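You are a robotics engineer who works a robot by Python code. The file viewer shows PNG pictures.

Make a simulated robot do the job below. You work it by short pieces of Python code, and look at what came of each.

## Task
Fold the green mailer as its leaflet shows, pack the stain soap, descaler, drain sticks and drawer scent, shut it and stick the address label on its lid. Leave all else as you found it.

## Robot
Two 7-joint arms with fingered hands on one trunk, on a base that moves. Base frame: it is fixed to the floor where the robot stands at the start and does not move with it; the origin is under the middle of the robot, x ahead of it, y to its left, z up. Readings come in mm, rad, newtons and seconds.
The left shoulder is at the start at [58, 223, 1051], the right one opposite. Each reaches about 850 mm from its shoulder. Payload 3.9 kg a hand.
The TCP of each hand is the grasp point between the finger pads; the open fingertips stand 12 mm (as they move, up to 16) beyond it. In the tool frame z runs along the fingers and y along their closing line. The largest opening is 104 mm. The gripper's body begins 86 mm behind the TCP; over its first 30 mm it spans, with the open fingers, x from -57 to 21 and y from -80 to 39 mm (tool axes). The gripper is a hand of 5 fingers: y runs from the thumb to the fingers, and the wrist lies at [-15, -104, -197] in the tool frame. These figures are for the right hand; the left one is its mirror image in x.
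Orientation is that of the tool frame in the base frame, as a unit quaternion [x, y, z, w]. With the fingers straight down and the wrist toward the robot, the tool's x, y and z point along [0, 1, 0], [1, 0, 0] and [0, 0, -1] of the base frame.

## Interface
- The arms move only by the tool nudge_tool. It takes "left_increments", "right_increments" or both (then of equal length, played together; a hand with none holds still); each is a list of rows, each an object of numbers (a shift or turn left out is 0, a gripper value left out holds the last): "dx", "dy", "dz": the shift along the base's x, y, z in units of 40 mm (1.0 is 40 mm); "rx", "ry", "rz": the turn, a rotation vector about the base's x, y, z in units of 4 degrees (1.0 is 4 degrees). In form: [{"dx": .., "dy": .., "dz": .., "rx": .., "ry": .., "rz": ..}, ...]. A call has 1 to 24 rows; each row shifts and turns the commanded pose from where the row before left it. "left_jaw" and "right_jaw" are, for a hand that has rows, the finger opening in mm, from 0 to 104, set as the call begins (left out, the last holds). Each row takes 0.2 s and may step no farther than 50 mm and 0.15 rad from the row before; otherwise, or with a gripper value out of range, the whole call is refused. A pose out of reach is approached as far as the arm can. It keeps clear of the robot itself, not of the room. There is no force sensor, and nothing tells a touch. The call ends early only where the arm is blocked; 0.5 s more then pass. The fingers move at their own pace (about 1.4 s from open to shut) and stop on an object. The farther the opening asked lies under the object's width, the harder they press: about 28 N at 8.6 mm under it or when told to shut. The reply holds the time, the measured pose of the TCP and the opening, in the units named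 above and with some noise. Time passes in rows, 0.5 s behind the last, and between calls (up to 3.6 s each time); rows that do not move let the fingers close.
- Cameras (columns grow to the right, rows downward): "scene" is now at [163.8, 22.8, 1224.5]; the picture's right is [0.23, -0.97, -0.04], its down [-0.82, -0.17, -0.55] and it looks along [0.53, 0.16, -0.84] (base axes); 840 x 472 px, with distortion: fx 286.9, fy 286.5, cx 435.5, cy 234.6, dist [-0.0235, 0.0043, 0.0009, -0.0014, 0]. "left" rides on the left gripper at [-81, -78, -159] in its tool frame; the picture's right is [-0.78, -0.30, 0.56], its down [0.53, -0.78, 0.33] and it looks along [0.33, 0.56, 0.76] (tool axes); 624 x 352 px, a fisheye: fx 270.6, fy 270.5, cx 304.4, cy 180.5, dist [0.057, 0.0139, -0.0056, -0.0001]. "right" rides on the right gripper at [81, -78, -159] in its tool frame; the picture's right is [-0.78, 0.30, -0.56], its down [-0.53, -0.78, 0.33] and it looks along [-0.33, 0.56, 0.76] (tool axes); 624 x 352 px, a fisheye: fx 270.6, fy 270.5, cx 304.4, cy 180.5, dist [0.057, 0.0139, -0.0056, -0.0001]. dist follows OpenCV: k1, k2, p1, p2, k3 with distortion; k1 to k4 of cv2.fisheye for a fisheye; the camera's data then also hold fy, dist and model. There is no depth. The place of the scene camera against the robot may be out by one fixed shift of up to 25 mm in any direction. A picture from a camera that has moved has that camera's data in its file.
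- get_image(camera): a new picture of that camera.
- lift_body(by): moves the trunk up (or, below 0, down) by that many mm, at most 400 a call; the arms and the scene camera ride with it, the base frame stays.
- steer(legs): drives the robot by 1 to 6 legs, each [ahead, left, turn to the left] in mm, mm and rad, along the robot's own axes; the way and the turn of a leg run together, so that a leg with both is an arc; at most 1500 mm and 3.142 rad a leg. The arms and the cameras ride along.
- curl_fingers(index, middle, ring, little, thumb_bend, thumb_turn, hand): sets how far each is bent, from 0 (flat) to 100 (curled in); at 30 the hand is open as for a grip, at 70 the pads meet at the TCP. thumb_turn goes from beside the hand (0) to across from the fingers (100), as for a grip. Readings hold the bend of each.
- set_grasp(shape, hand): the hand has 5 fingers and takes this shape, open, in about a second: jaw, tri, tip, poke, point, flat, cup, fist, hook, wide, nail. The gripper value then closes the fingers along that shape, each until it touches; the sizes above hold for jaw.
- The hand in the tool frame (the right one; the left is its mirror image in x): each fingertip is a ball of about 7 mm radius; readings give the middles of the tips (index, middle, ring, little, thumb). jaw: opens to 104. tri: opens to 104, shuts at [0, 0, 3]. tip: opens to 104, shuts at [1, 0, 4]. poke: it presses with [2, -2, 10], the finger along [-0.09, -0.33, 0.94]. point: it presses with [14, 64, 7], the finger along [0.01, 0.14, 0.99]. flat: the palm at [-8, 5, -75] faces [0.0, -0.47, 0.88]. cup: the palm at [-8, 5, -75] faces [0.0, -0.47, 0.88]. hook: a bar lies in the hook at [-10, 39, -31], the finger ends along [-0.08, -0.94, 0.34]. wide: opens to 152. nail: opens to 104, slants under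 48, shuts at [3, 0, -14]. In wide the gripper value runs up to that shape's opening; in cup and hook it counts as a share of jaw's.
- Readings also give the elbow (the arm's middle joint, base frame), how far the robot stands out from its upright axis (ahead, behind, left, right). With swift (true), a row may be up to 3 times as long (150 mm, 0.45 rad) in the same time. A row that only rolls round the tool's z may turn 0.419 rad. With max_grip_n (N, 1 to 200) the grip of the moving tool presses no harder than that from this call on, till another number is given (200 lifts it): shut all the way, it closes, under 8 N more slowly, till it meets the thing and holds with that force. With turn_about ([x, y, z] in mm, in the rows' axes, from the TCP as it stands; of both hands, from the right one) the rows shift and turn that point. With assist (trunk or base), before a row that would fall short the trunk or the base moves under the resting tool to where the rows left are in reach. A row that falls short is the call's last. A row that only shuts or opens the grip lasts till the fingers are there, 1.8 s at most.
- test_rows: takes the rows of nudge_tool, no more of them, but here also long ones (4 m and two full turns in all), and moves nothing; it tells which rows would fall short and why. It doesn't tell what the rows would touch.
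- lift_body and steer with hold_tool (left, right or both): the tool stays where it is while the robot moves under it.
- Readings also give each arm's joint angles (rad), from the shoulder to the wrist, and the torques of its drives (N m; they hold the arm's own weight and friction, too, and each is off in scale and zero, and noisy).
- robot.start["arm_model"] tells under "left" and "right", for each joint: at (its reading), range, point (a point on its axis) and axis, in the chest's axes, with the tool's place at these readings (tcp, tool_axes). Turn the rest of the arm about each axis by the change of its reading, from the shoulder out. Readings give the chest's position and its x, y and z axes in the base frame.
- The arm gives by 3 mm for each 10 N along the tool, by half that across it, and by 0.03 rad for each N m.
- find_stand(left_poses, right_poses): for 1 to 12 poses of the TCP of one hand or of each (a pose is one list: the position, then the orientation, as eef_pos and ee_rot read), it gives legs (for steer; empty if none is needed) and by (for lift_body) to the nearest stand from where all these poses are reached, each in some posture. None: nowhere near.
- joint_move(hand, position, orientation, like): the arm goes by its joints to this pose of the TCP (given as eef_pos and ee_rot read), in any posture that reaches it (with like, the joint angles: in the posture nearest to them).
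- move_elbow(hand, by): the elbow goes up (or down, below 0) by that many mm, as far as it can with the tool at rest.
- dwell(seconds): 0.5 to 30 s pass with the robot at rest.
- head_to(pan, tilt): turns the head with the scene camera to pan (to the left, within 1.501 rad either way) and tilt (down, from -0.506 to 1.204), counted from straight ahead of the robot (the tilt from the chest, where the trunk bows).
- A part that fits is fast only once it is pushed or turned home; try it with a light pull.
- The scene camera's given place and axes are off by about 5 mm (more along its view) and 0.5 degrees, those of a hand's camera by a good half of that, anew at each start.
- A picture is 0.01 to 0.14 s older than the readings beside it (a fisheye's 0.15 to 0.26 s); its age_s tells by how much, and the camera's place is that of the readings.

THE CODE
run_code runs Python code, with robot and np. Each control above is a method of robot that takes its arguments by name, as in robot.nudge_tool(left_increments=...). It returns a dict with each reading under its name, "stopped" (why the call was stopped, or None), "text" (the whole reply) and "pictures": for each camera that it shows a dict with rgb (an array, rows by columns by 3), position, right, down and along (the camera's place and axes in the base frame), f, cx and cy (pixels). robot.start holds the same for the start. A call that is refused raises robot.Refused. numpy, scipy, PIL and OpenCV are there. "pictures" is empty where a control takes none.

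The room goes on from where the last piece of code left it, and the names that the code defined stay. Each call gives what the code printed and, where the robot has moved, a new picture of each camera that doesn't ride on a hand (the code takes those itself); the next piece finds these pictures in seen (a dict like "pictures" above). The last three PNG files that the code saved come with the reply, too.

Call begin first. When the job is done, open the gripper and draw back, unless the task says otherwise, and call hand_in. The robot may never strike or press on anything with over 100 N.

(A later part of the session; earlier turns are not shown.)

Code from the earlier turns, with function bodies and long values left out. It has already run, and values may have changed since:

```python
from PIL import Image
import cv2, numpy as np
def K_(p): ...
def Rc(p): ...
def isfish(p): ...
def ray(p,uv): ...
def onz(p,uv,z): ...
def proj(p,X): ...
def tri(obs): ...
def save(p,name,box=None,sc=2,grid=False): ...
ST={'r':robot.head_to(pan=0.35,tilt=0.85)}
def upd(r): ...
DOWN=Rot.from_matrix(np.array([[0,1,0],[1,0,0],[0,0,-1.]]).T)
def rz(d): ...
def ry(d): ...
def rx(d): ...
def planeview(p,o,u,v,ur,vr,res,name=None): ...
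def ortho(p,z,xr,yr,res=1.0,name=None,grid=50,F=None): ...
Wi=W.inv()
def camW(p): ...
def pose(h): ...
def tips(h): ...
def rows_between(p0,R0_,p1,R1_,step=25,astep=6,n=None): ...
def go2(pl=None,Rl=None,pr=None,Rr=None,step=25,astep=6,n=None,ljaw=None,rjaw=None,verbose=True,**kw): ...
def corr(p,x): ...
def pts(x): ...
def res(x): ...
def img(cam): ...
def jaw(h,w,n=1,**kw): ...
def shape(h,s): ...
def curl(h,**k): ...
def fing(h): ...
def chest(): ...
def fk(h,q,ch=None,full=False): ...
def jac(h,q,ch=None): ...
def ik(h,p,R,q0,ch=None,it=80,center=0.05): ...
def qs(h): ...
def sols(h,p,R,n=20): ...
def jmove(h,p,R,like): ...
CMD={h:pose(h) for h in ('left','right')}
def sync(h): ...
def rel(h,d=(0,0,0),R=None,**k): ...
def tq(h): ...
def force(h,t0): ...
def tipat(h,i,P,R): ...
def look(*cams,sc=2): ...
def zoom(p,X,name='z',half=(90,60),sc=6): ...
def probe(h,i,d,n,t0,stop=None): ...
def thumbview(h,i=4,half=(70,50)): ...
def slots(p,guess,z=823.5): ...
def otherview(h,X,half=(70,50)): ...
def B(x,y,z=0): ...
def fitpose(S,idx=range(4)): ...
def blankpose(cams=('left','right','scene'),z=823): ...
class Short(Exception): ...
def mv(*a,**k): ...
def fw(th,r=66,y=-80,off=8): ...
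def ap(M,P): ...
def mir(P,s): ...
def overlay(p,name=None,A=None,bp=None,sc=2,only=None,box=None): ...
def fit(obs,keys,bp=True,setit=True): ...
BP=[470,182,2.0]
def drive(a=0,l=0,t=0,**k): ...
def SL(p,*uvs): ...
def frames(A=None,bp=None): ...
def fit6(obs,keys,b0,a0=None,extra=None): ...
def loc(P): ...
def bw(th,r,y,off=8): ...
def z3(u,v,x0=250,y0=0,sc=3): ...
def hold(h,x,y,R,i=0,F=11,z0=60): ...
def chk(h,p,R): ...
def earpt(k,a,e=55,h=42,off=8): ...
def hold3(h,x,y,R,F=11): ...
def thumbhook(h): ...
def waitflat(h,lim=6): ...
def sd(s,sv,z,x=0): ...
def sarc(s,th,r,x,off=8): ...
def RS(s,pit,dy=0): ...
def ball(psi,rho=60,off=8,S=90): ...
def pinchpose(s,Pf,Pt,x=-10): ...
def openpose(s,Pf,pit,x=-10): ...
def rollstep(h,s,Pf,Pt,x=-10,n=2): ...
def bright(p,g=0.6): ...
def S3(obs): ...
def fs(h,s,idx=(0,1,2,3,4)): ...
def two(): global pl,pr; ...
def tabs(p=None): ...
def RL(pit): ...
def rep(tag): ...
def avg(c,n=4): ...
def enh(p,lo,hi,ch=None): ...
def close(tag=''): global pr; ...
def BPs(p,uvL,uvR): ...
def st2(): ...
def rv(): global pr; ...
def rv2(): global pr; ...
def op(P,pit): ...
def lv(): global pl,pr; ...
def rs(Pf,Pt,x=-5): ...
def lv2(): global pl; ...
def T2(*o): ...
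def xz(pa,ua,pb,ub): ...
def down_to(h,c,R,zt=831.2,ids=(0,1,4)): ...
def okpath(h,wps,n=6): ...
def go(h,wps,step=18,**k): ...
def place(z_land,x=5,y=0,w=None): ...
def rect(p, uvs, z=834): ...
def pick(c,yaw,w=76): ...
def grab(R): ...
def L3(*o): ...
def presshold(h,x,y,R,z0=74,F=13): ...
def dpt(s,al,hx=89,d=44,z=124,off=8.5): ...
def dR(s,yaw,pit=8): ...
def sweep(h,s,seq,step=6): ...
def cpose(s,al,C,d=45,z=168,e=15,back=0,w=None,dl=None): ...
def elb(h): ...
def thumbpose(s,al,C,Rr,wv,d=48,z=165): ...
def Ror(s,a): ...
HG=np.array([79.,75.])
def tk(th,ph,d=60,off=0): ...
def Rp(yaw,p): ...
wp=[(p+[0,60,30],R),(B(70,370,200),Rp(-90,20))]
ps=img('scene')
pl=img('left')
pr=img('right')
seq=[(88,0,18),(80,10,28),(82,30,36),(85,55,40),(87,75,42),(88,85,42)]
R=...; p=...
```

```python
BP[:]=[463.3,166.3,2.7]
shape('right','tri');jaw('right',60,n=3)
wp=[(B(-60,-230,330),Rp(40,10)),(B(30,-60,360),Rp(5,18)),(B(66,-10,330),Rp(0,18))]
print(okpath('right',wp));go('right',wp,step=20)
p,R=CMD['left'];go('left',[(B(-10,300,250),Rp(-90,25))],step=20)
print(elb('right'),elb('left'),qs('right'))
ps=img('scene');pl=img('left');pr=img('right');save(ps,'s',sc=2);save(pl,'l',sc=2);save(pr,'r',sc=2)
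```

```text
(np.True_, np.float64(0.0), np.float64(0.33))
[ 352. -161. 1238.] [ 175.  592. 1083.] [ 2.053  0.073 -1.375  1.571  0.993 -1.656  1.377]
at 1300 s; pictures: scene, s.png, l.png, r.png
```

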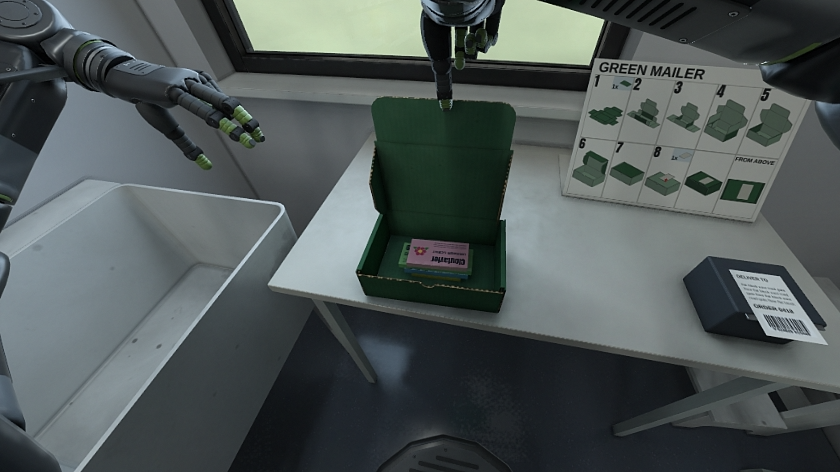

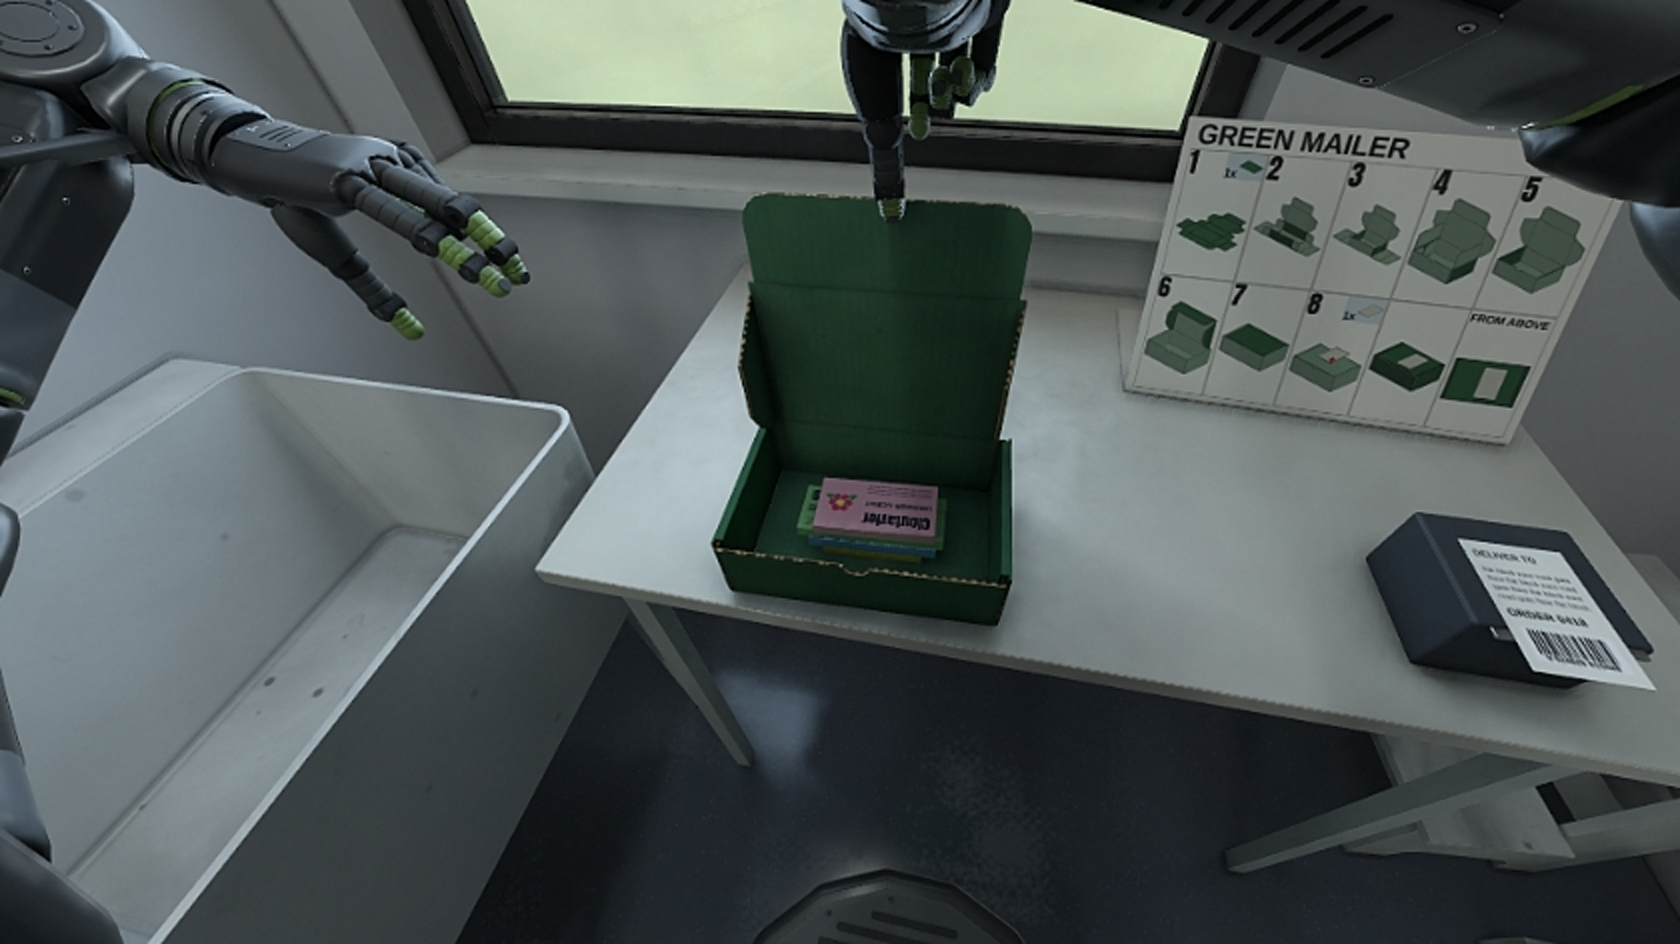

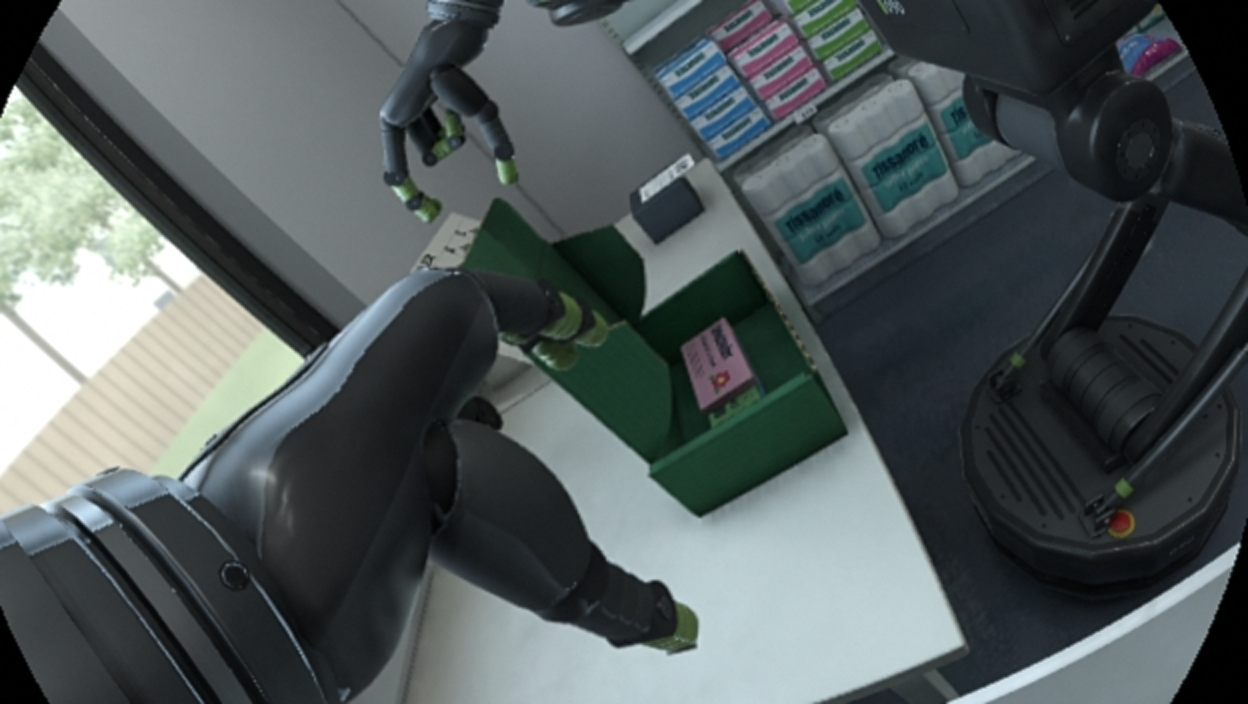

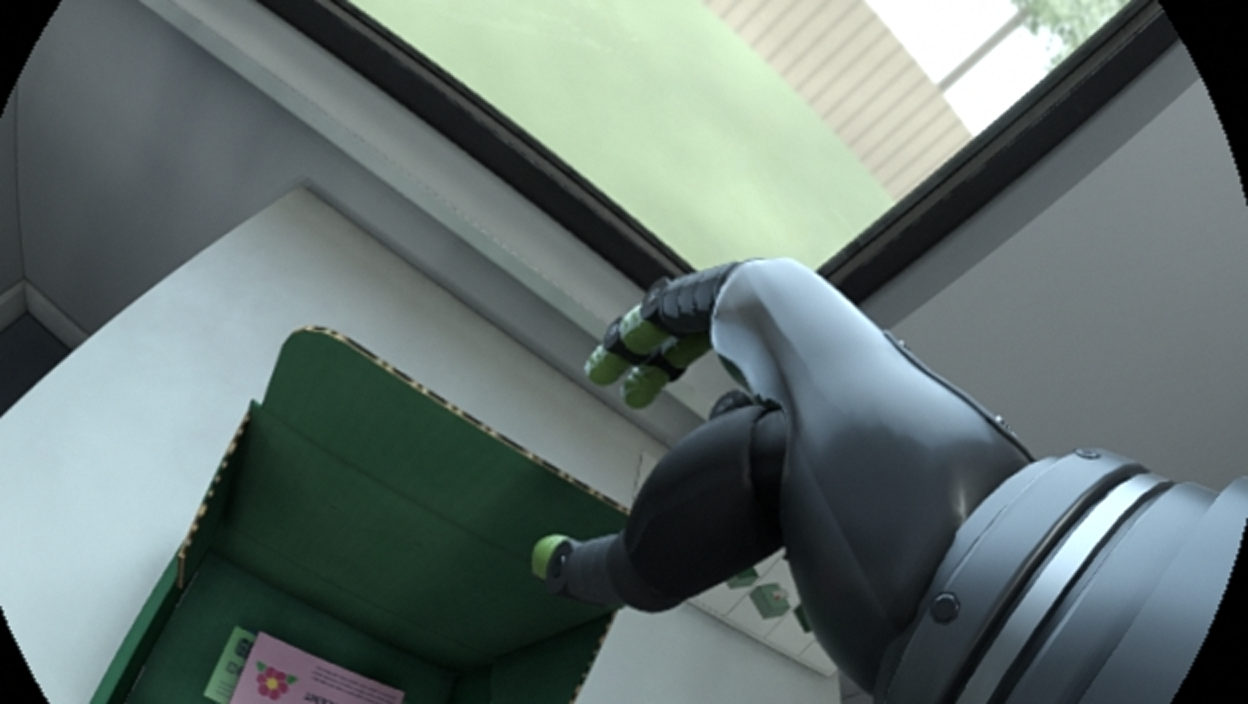

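```python
def edgexz(*obs):
    A=[];b=[]
    for p,uvs in obs:
        o=loc(p['position'])
        for d in rz(-BP[2]).apply(ray(p,uvs)):
            n=np.array([d[2],-d[0]]);n/=np.linalg.norm(n);A.append(n);b.append(n@o[[0,2]])
    A=np.array(A);b=np.array(b);s=np.linalg.lstsq(A,b,rcond=None)[0];return s.round(1),(A@s-b).round(1)
print(edgexz((pr,[(168,167),(240,213),(310,254)]),(ps,[(385,97),(470,100),(500,101.5)]),(pl,[(246,101),(235,126)])))
print('TL',L3((ps,(374.5,141.5)),(pr,(126,200))),'TR',L3((ps,(513,150)),(pl,(276,121))))
```

```text
(array([ 81.6, 295.5]), array([ 0.1, -0.1, -0.1, -0.5,  1. ,  1.2,  0.4, -2. ]))
TL ([84.5, 114.0, 220.0], [1.1, 1.1]) TR ([76.4, -109.1, 221.7], [4.7, 4.7])
at 1300 s; pictures: none, as the robot has not moved
```

```python
HG=np.array([80.,74.])
go('right',[(B(76,-10,305),Rp(0,16)),(B(79,-10,283),Rp(0,14))],step=10)
jaw('right',0,n=8,max_grip_n=11)
upd(robot.dwell(seconds=0.5))
print(ST['r']['right_grip_width'],loc(tips('right')).round(0)[[0,1,4]].tolist())
tr=tq('right')
ps=img('scene');pl=img('left');pr=img('right');save(pl,'l',box=(150,20,470,280),sc=3);save(pr,'r',sc=2)
```

```text
0.0 [[85.0, -2.0, 280.0], [85.0, -19.0, 280.0], [71.0, -11.0, 277.0]]
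at 1309 s; pictures: scene, l.png, r.png
```

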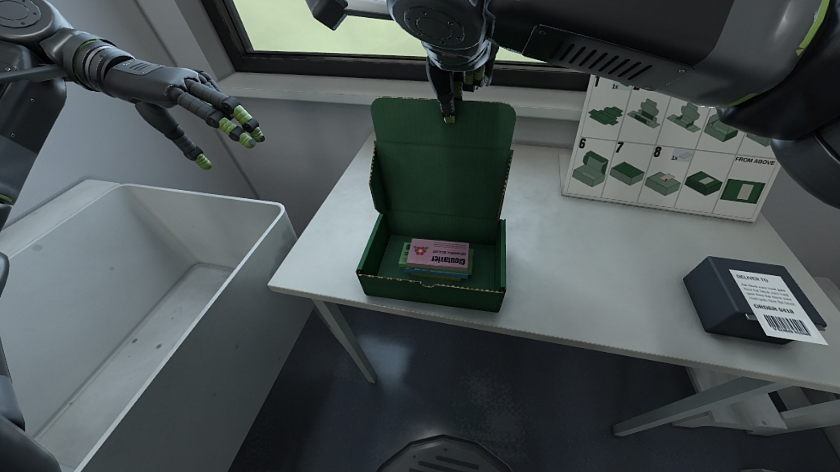

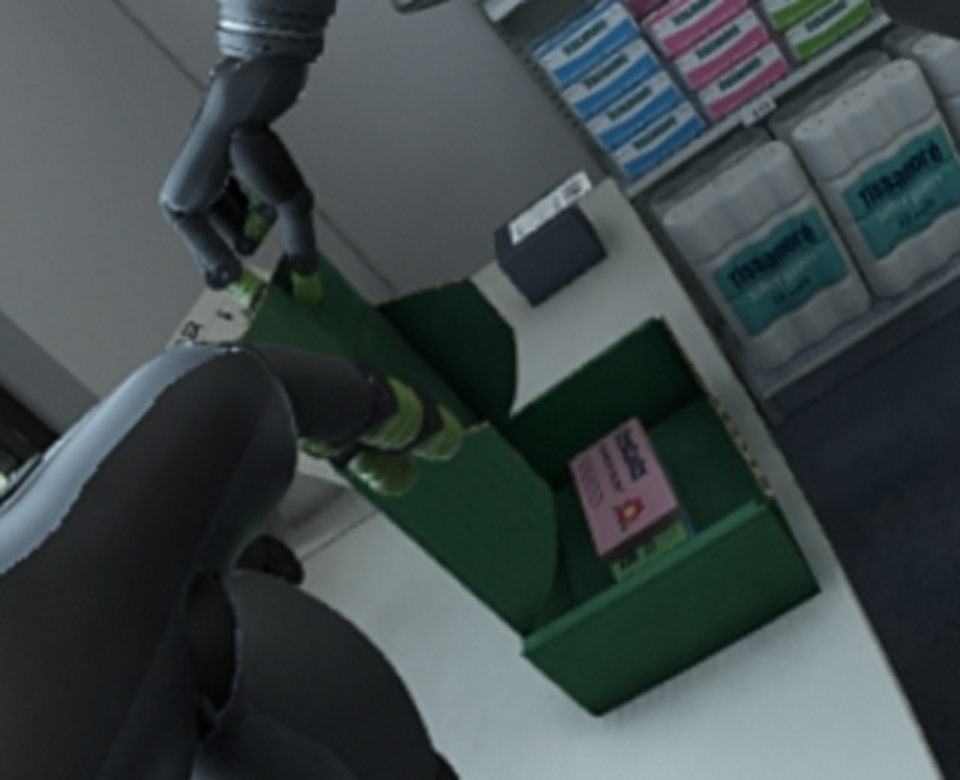

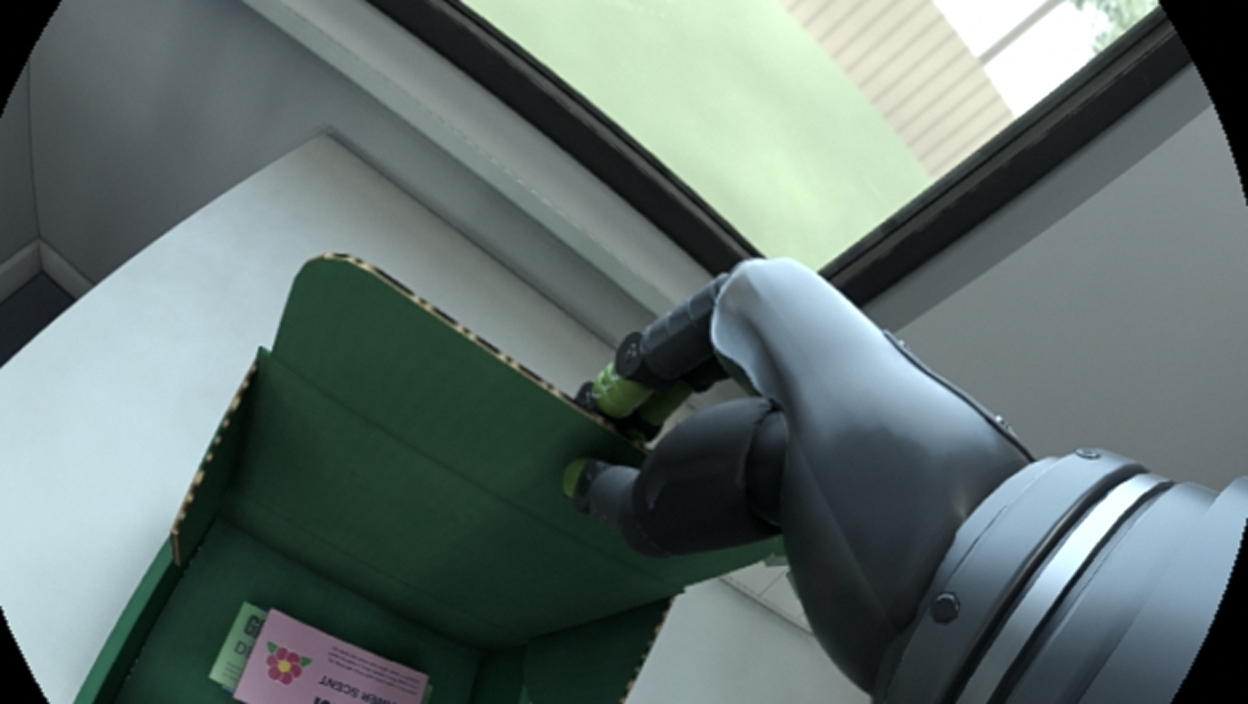

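```python
def tpose(th,ph,p,d=55,yy=-10,yaw=0):
    x,z=tk(th,ph,d);R=Rp(yaw,p);return (B(x,yy,z)-R.apply([0,0,3.5]),R)
for th,ph,p in [(84,4,24),(78,12,34),(79,22,38),(81,35,40),(83,48,42)]:
    go('right',[tpose(th,ph,p)],step=5)
    print(th,ph,ST['r']['right_grip_width'],loc(tips('right')).round(0)[[0,4]].tolist(),force('right',tr).round(1),elb('right'))
ps=img('scene');pl=img('left');pr=img('right');save(pl,'l',box=(150,20,470,280),sc=3);save(pr,'r',sc=2)
```

```text
84 4 0.0 [[61.0, -4.0, 278.0], [48.0, -12.0, 274.0]] [-1.6 -0.2  2.2] [ 363. -170. 1214.]
78 12 0.0 [[32.0, -4.0, 274.0], [20.0, -12.0, 268.0]] [-1.3  1.7  2.9] [ 359. -165. 1213.]
79 22 0.0 [[26.0, -3.0, 272.0], [15.0, -11.0, 264.0]] [-2.3  0.2  5.5] [ 363. -160. 1214.]
81 35 0.0 [[22.0, -2.0, 269.0], [12.0, -11.0, 263.0]] [-5.5 -1.  11. ] [ 361. -160. 1217.]
83 48 0.0 [[20.0, -2.0, 266.0], [8.0, -10.0, 259.0]] [-6.3 -0.9 17.6] [ 364. -153. 1214.]
at 1319 s; pictures: scene, l.png, r.png
```

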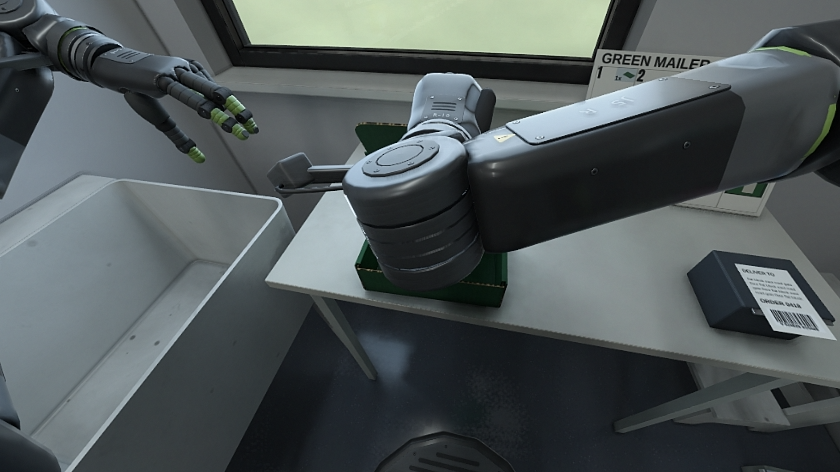

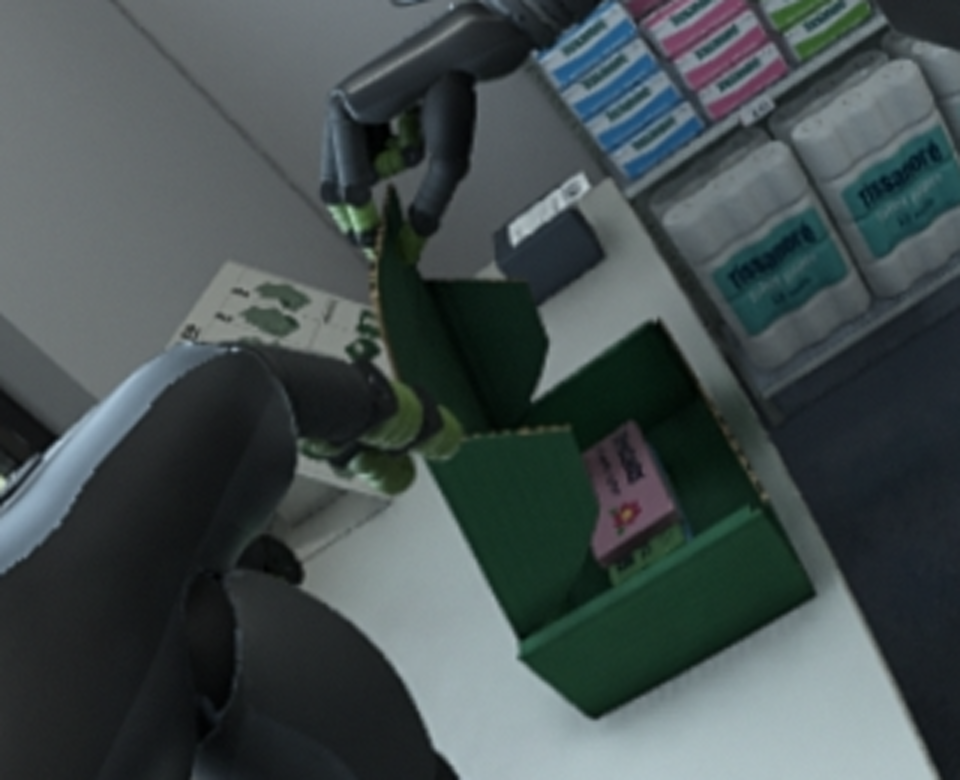

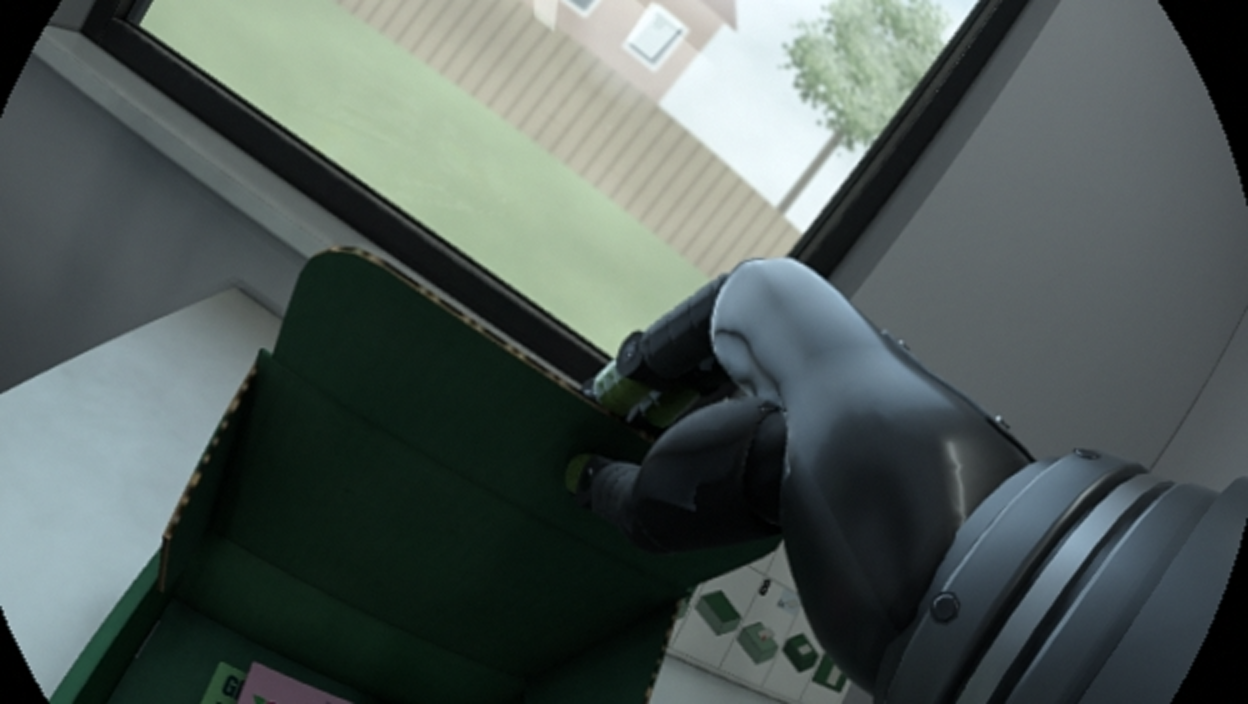

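```python
print('edge',edgexz((pr,[(175,125),(240,161),(290,193)]),(pl,[(280,83),(275,105)])))
print('crease',edgexz((pr,[(137,179),(200,225),(330,293)]),(pl,[(293,113.7)])))
go('right',[tpose(80,30,42)],step=5);print(force('right',tr).round(1))
```

```text
edge (array([ -2.1, 285.5]), array([-2.7,  1. ,  1.6, -0.4,  0.6]))
crease (array([ 15.1, 228.3]), array([ 2.4, -1.4, -1.1,  0.1]))
[-4.7 -0.1  7.4]
at 1321 s; pictures: scene
```

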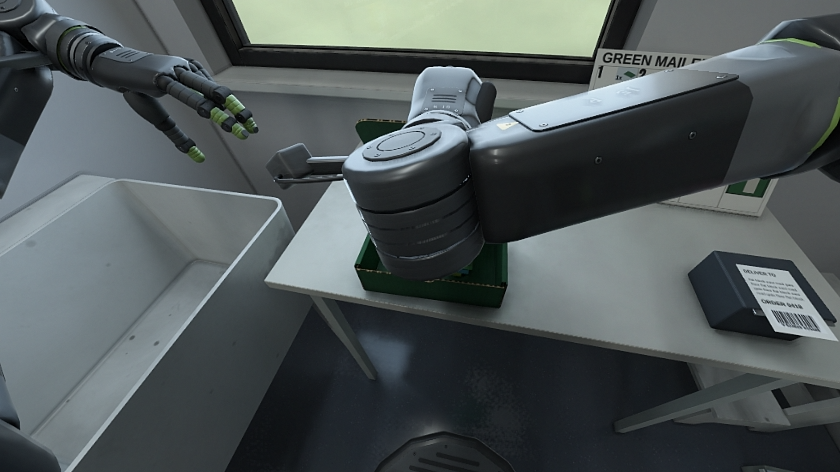

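```python
def lidpts(th,ph):
    t=np.radians(th);e=np.array([-np.cos(t),0,np.sin(t)]);n=np.array([-np.sin(t),0,-np.cos(t)]);H=np.array([HG[0],0,HG[1]])
    a=np.radians(th-ph);e2=np.array([-np.cos(a),0,np.sin(a)]);Y=np.array([0,1.,0]);C=H+150*e
    L=[[H+110*Y,C+110*Y,C-110*Y,H-110*Y],[C+104.5*Y,C+104.5*Y+55*e2,C+88*Y+72*e2,C-88*Y+72*e2,C-104.5*Y+55*e2,C-104.5*Y]]
    for s,al in ((1,96),(-1,98)):
        u=np.cos(np.radians(al))*s*Y+np.sin(np.radians(al))*n
        L.append([H+s*108.5*Y+o*u+l*e for o,l in [(0,1),(17,6),(34,17),(50,36),(68,65),(68,119),(0,143)]])
    for s in (1,-1): L.append([np.array(v,float) for v in [(-76.5,s*120.5,0),(76.5,s*120.5,0),(76.5,s*120.5,77),(-76.5,s*120.5,77),(-76.5,s*120.5,0)]])
    return L
def ov(p,th,ph,name,box=None,sc=3,g=None):
    a=p['rgb'].copy()
    if g: a=(255*(a/255.)**g).astype(np.uint8)
    x0,y0,x1,y1=box or (0,0,a.shape[1],a.shape[0]);a=cv2.resize(np.ascontiguousarray(a[y0:y1,x0:x1]),None,fx=sc,fy=sc,interpolation=cv2.INTER_CUBIC)
    for Ln in lidpts(th,ph):
        P=np.vstack([np.linspace(Ln[i],Ln[i+1],6) for i in range(len(Ln)-1)])
        uv=(proj(p,[B(*v) for v in P])-[x0,y0]+0.5)*sc
        cv2.polylines(a,[uv.round().astype(np.int32)],False,(255,60,60),1,cv2.LINE_AA)
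    Image.fromarray(a).save(name+'.png')
pl=img('left');pr=img('right')
ov(pl,74,12,'l',box=(220,40,450,280),sc=4,g=0.7);ov(pr,74,12,'r',box=(0,100,440,352),sc=3,g=0.7)
```

```text
at 1323 s; pictures: l.png, r.png
```

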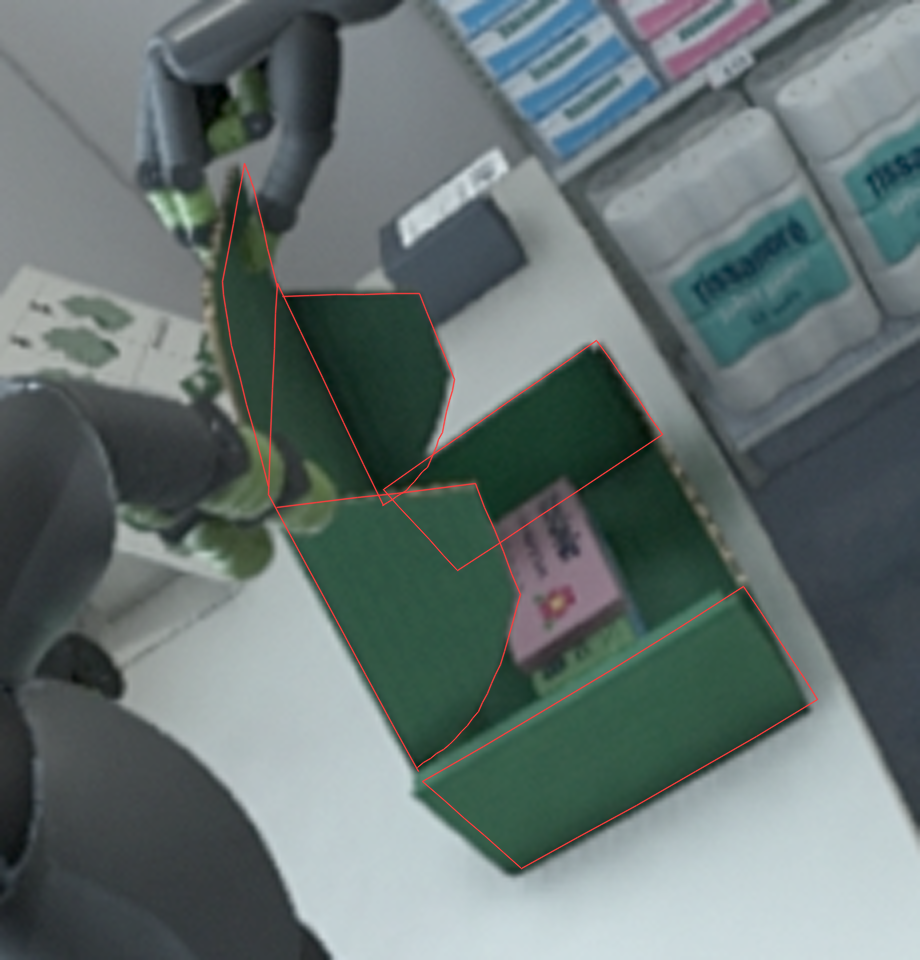

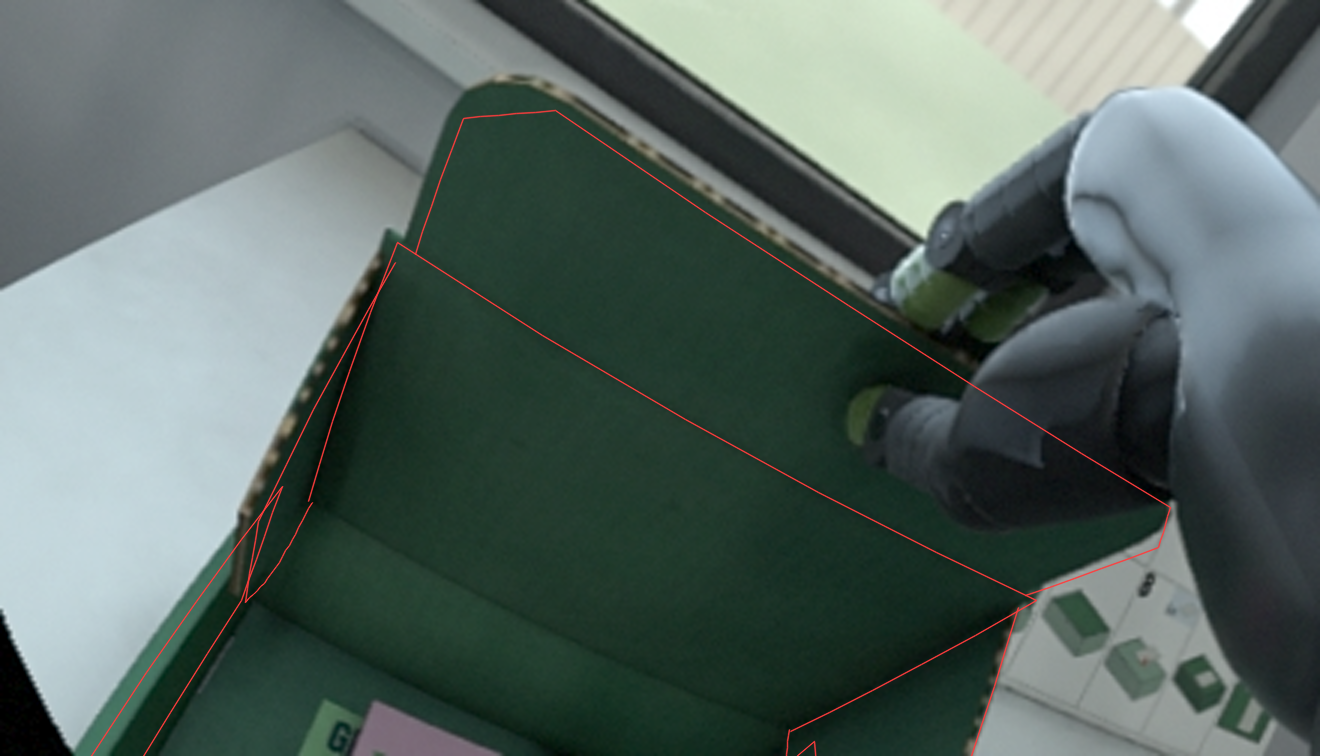

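```python
jaw('right',0,n=2,max_grip_n=22)
for th,ph,p in [(76,14,46),(82,18,48),(88,22,48),(92,32,48),(95,45,48)]:
    go('right',[tpose(th,ph,p)],step=5)
    f=force('right',tr)
    print(th,ph,ST['r']['right_grip_width'],loc(tips('right')).round(0)[[0,4]].tolist(),f.round(1),elb('right'),qs('right')[5])
    if np.linalg.norm(f)>24: break
pl=img('left');pr=img('right')
ov(pl,th,ph,'l',box=(200,40,450,280),sc=4,g=0.7);ov(pr,th,ph,'r',box=(0,100,440,352),sc=3,g=0.7)
```

```text
76 14 0.0 [[21.0, -2.0, 270.0], [12.0, -10.0, 262.0]] [-2.1  2.9  0.9] [ 360. -151. 1215.] -1.871
82 18 0.0 [[39.0, -3.0, 276.0], [31.0, -11.0, 267.0]] [-1.8  1.8 -0. ] [ 359. -156. 1219.] -1.831
88 22 0.0 [[56.0, -3.0, 278.0], [46.0, -12.0, 270.0]] [-1.5  2.5 -0.9] [ 357. -160. 1216.] -1.778
92 32 0.0 [[62.0, -1.0, 275.0], [52.0, -10.0, 266.0]] [-2.2  1.6 -0.3] [ 362. -162. 1212.] -1.765
95 45 0.0 [[60.0, -2.0, 271.0], [50.0, -10.0, 263.0]] [-3.6  1.4  5.6] [ 364. -160. 1209.] -1.768
at 1334 s; pictures: scene, l.png, r.png
```

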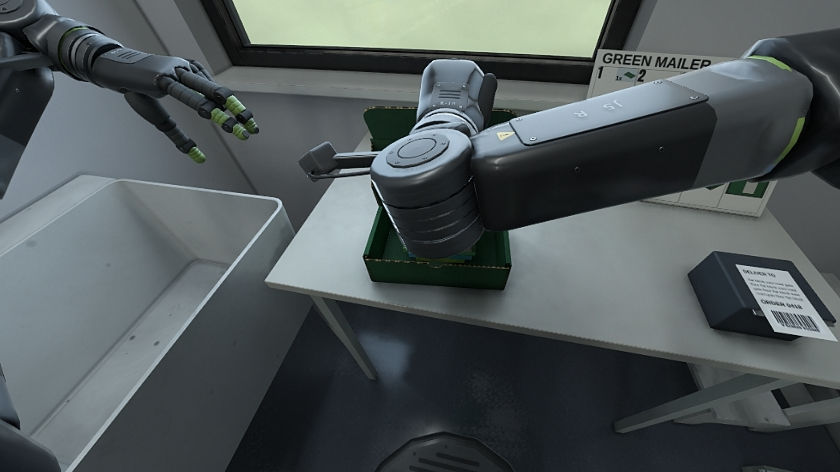

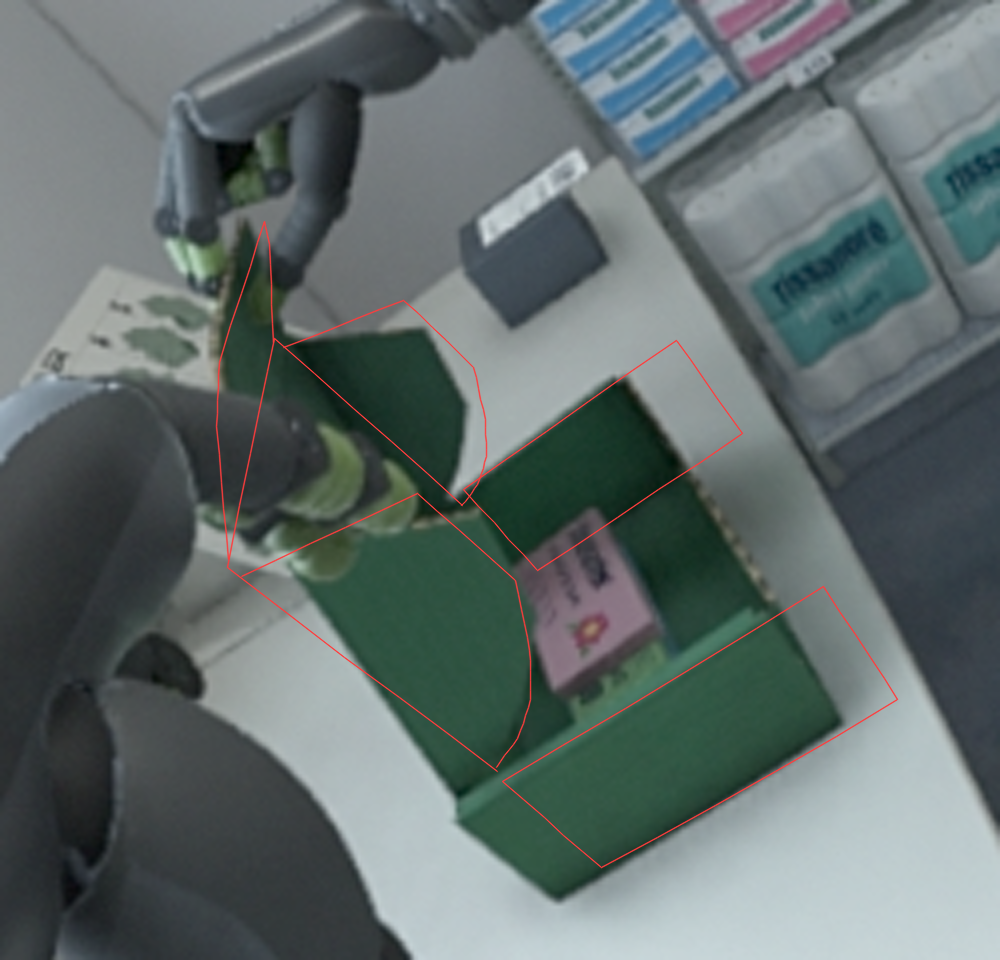

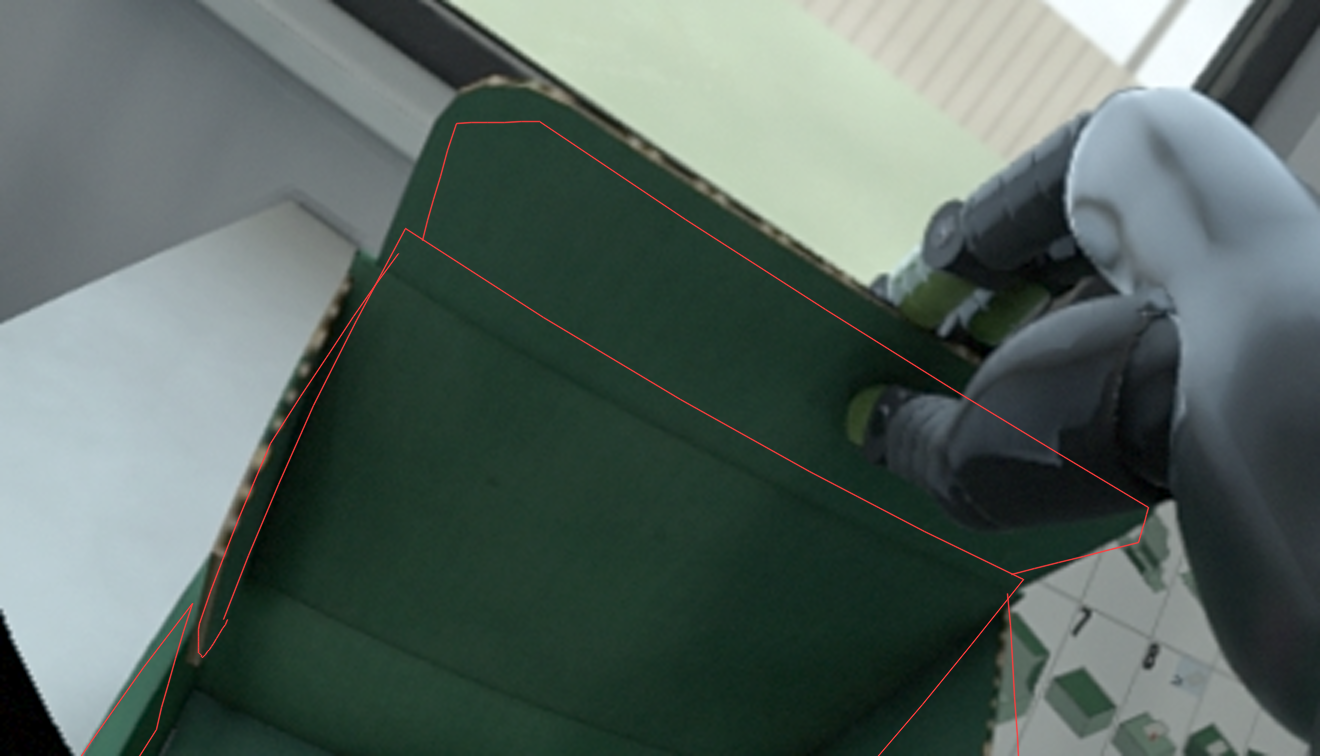

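```python
ps=img('scene')
save(ps,'s',box=(340,220,530,310),sc=5,grid=20)
a=onz(pl,[(200+843/4,40+722/4),(200+560/4,40+900/4)],822);print(a,loc(a))
print(BPs(ps,(372,281),(505,290.5)))
```

```text
[[406.094 281.235 822.   ]
 [556.357 299.158 822.   ]] [[-51.728 117.502   0.   ]
 [ 99.213 128.327   0.   ]]
([np.float64(493.3), np.float64(163.9), np.float64(6.2)], np.float64(244.50338620804067))
at 1336 s; pictures: s.png
```

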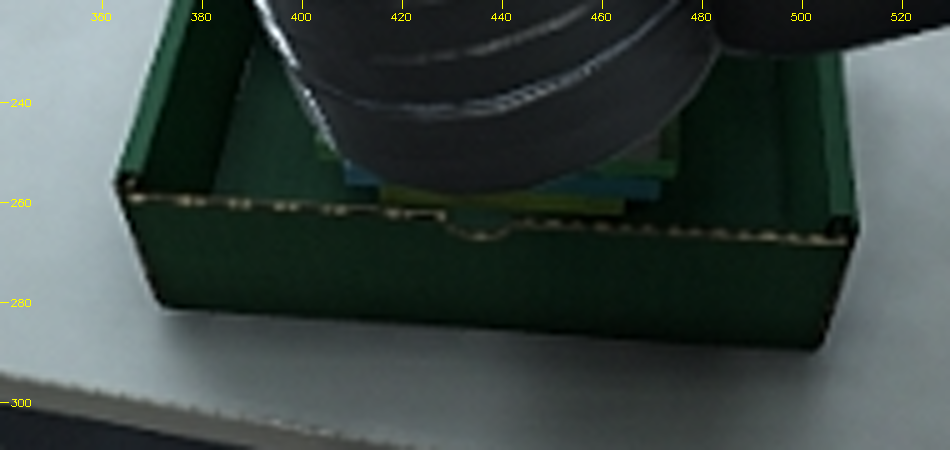

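```python
print(BPs(ps,(371.5,281),(504.5,289.8)))
BP[:]=[494,166,6.4]
print(loc(tips('right')).round(0)[[0,1,4]].tolist())
ov(pl,81,24,'l',box=(200,40,450,280),sc=4,g=0.7);ov(pr,81,24,'r',box=(0,100,440,352),sc=3,g=0.7)
```

```text
([np.float64(493.8), np.float64(165.3), np.float64(6.5)], np.float64(244.63337326656398))
[[29.0, -2.0, 271.0], [29.0, -21.0, 271.0], [19.0, -10.0, 263.0]]
at 1336 s; pictures: l.png, r.png
```

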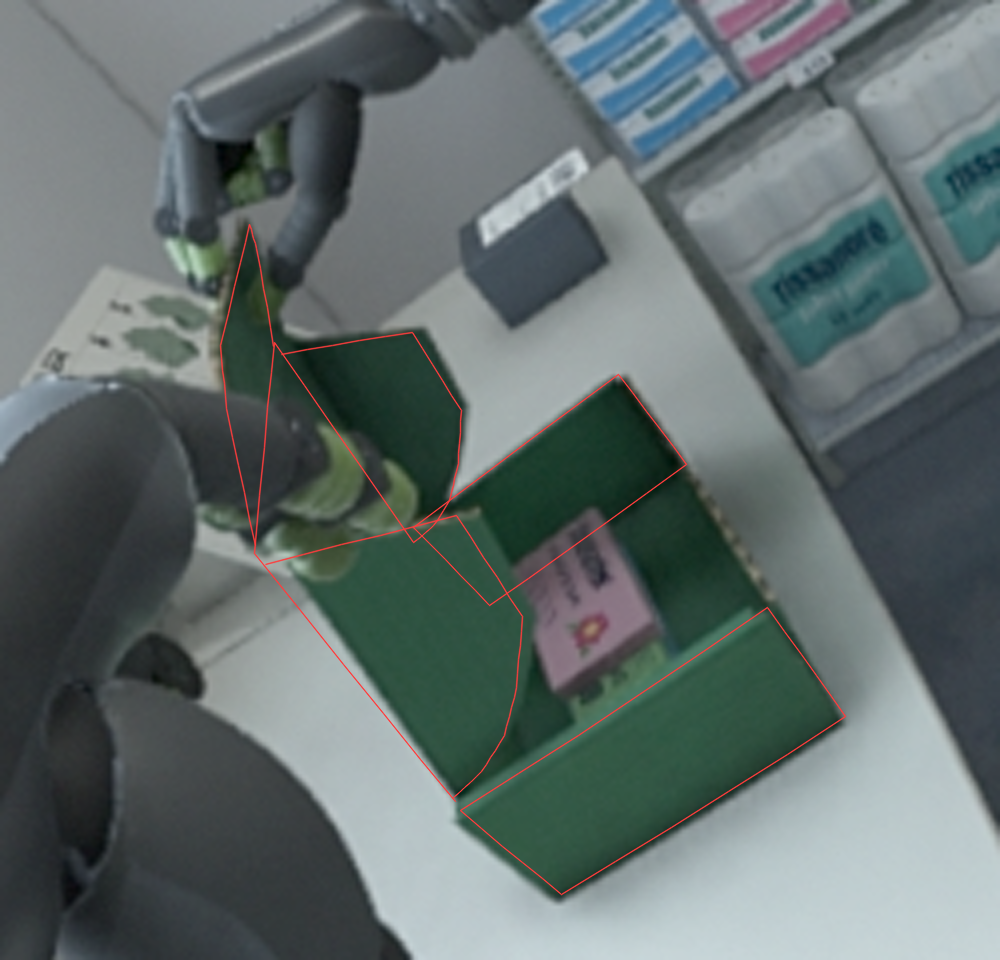

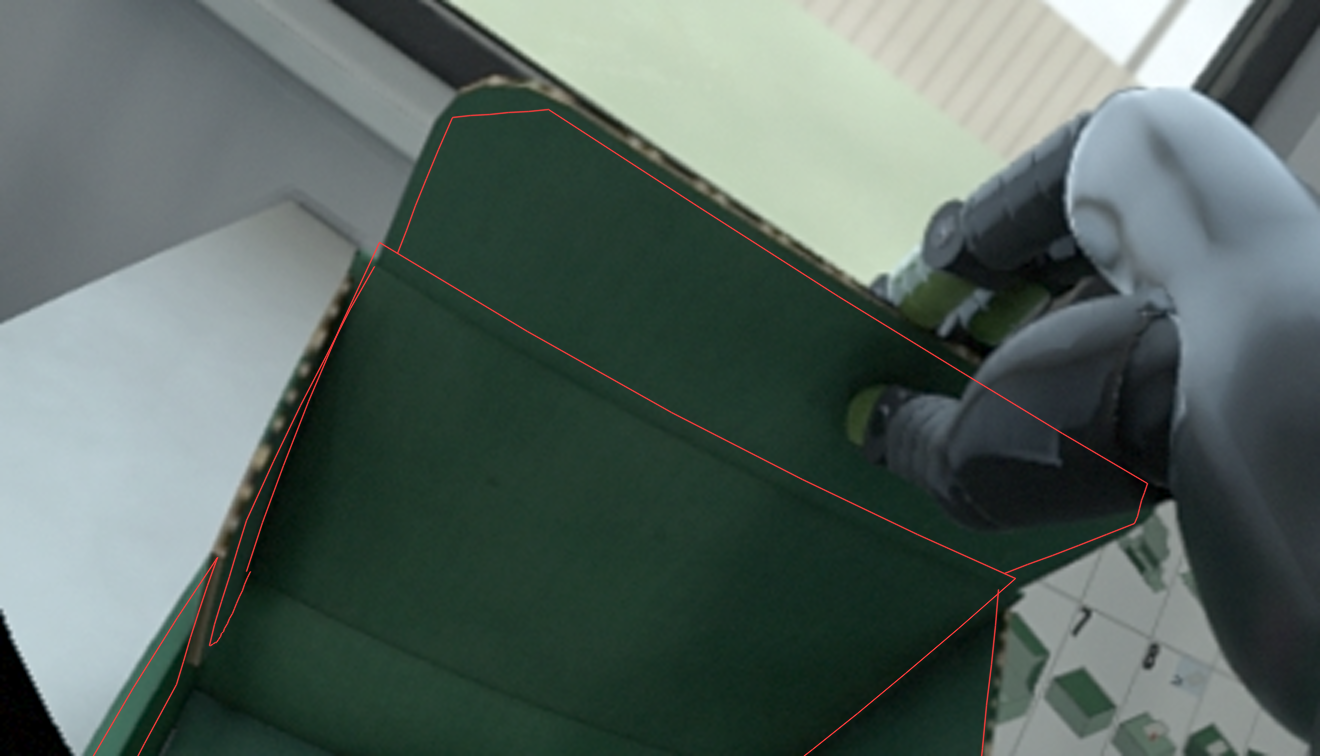

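```python
for sh in ([0,0,0],[-40,0,0],[-40,-40,0]):
    q=qs('right');print(sh)
    for th,ph,p in [(85,30,51),(90,42,58),(93,55,68),(95,70,81),(96,80,90)]:
        P,R=tpose(th,ph,p,d=54)
        q,e,m,PP=ik('right',P-np.array(sh),R,q);print(' ',q.round(2),round(e,1),round(m,2),(PP[3]+sh).round(0),(PP[5]+sh).round(0))
    for yaw,roll,pit in ((-90,20,10),(-75,20,10),(-65,25,15)):
        R=rz(BP[2])*ry(roll)*rz(yaw)*ry(-pit)*DOWN
        P=B(88,0,55)-R.apply([-14,63,0]);q,e,m,PP=ik('left',P-np.array(sh),R,qs('left'));print(' L',yaw,q.round(2),round(e,1),round(m,2),(PP[3]+sh).round(0),(PP[5]+sh).round(0),R.apply([0,0,1]).round(2))
```

```text
[0, 0, 0]
  [ 1.76  0.13 -1.53  1.99  0.13 -1.75  1.56] 0.0 0.25 [ 381. -175. 1128.] [ 312.  120. 1135.]
  [ 1.19  0.02 -1.15  1.98 -0.46 -1.59  1.03] 0.0 0.41 [ 348. -141.  955.] [ 316.  121. 1104.]
  [ 0.95 -0.02 -1.08  1.96 -0.79 -1.34  0.98] 0.0 0.38 [ 304. -131.  890.] [ 318.  121. 1057.]
  [ 0.85  0.03 -1.13  1.89 -1.14 -1.16  1.2 ] 0.0 0.43 [ 282. -147.  864.] [327. 122. 996.]
  [ 0.82  0.06 -1.17  1.79 -1.39 -1.11  1.42] 0.0 0.46 [ 274. -155.  857.] [341. 124. 956.]
 L -90 [ 1.35  0.45 -0.97  0.75  1.91 -1.63 -1.07] 0.0 0.38 [ 342.  420. 1011.] [ 643.  383. 1022.] [-0.32 -0.21 -0.93]
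 L -75 [ 1.26  0.63 -0.96  1.15  1.83 -1.41 -0.67] 0.0 0.6 [308. 472. 998.] [ 593.  378. 1040.] [-0.27 -0.2  -0.94]
 L -65 [ 1.19  0.71 -0.92  1.33  1.78 -1.29 -0.42] 0.0 0.71 [287. 494. 988.] [ 563.  380. 1037.] [-0.28 -0.27 -0.92]
[-40, 0, 0]
  [ 1.64  0.14 -1.43  1.87  0.04 -1.63  1.43] 0.0 0.38 [ 341. -178. 1093.] [ 312.  120. 1135.]
  [ 1.26  0.05 -1.16  1.86 -0.39 -1.5   1.11] 0.0 0.45 [ 317. -153.  974.] [ 316.  121. 1104.]
  [ 1.05  0.02 -1.09  1.85 -0.72 -1.29  1.09] 0.0 0.43 [ 284. -144.  915.] [ 318.  121. 1057.]
  [ 0.93  0.05 -1.13  1.77 -1.09 -1.13  1.31] 0.0 0.45 [ 261. -152.  885.] [327. 122. 997.]
  [ 0.9   0.06 -1.17  1.67 -1.36 -1.1   1.53] 0.0 0.46 [ 254. -156.  877.] [341. 124. 956.]
 L -90 [ 1.55  0.15 -0.84  0.03  1.68 -1.75 -1.41] 11.5 0.0 [ 328.  363. 1040.] [ 630.  382. 1026.] [-0.32 -0.21 -0.93]
 L -75 [ 1.34  0.49 -0.95  0.86  1.8  -1.47 -0.8 ] 0.0 0.53 [ 297.  432. 1012.] [ 593.  378. 1040.] [-0.27 -0.2  -0.94]
 L -65 [ 1.26  0.59 -0.92  1.08  1.76 -1.35 -0.52] 0.0 0.66 [274. 461. 995.] [ 563.  380. 1037.] [-0.28 -0.27 -0.92]
[-40, -40, 0]
  [ 1.66  0.02 -1.44  1.75  0.03 -1.63  1.45] 0.0 0.38 [ 342. -179. 1097.] [ 312.  120. 1135.]
  [ 1.31 -0.05 -1.22  1.74 -0.4  -1.51  1.17] 0.0 0.36 [ 321. -160.  991.] [ 316.  121. 1104.]
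  [ 1.11 -0.07 -1.17  1.73 -0.73 -1.33  1.15] 0.0 0.34 [ 294. -154.  933.] [ 318.  121. 1057.]
  [ 1.   -0.05 -1.2   1.65 -1.1  -1.19  1.35] 0.0 0.35 [ 272. -160.  901.] [327. 122. 997.]
  [ 0.96 -0.04 -1.23  1.55 -1.35 -1.16  1.55] 0.0 0.36 [ 265. -163.  891.] [341. 124. 956.]
 L -90 [ 1.45  0.34 -0.85  0.36  1.75 -1.76 -1.28] 15.5 0.25 [ 334.  311. 1068.] [ 627.  381. 1027.] [-0.32 -0.21 -0.93]
 L -75 [ 1.35  0.53 -0.95  0.79  1.82 -1.52 -0.89] 0.0 0.48 [ 292.  404. 1018.] [ 593.  378. 1040.] [-0.27 -0.2  -0.94]
 L -65 [ 1.26  0.64 -0.9   1.03  1.8  -1.4  -0.6 ] 0.0 0.61 [ 267.  434. 1000.] [ 563.  380. 1037.] [-0.28 -0.27 -0.92]
at 1336 s; pictures: none, as the robot has not moved
```

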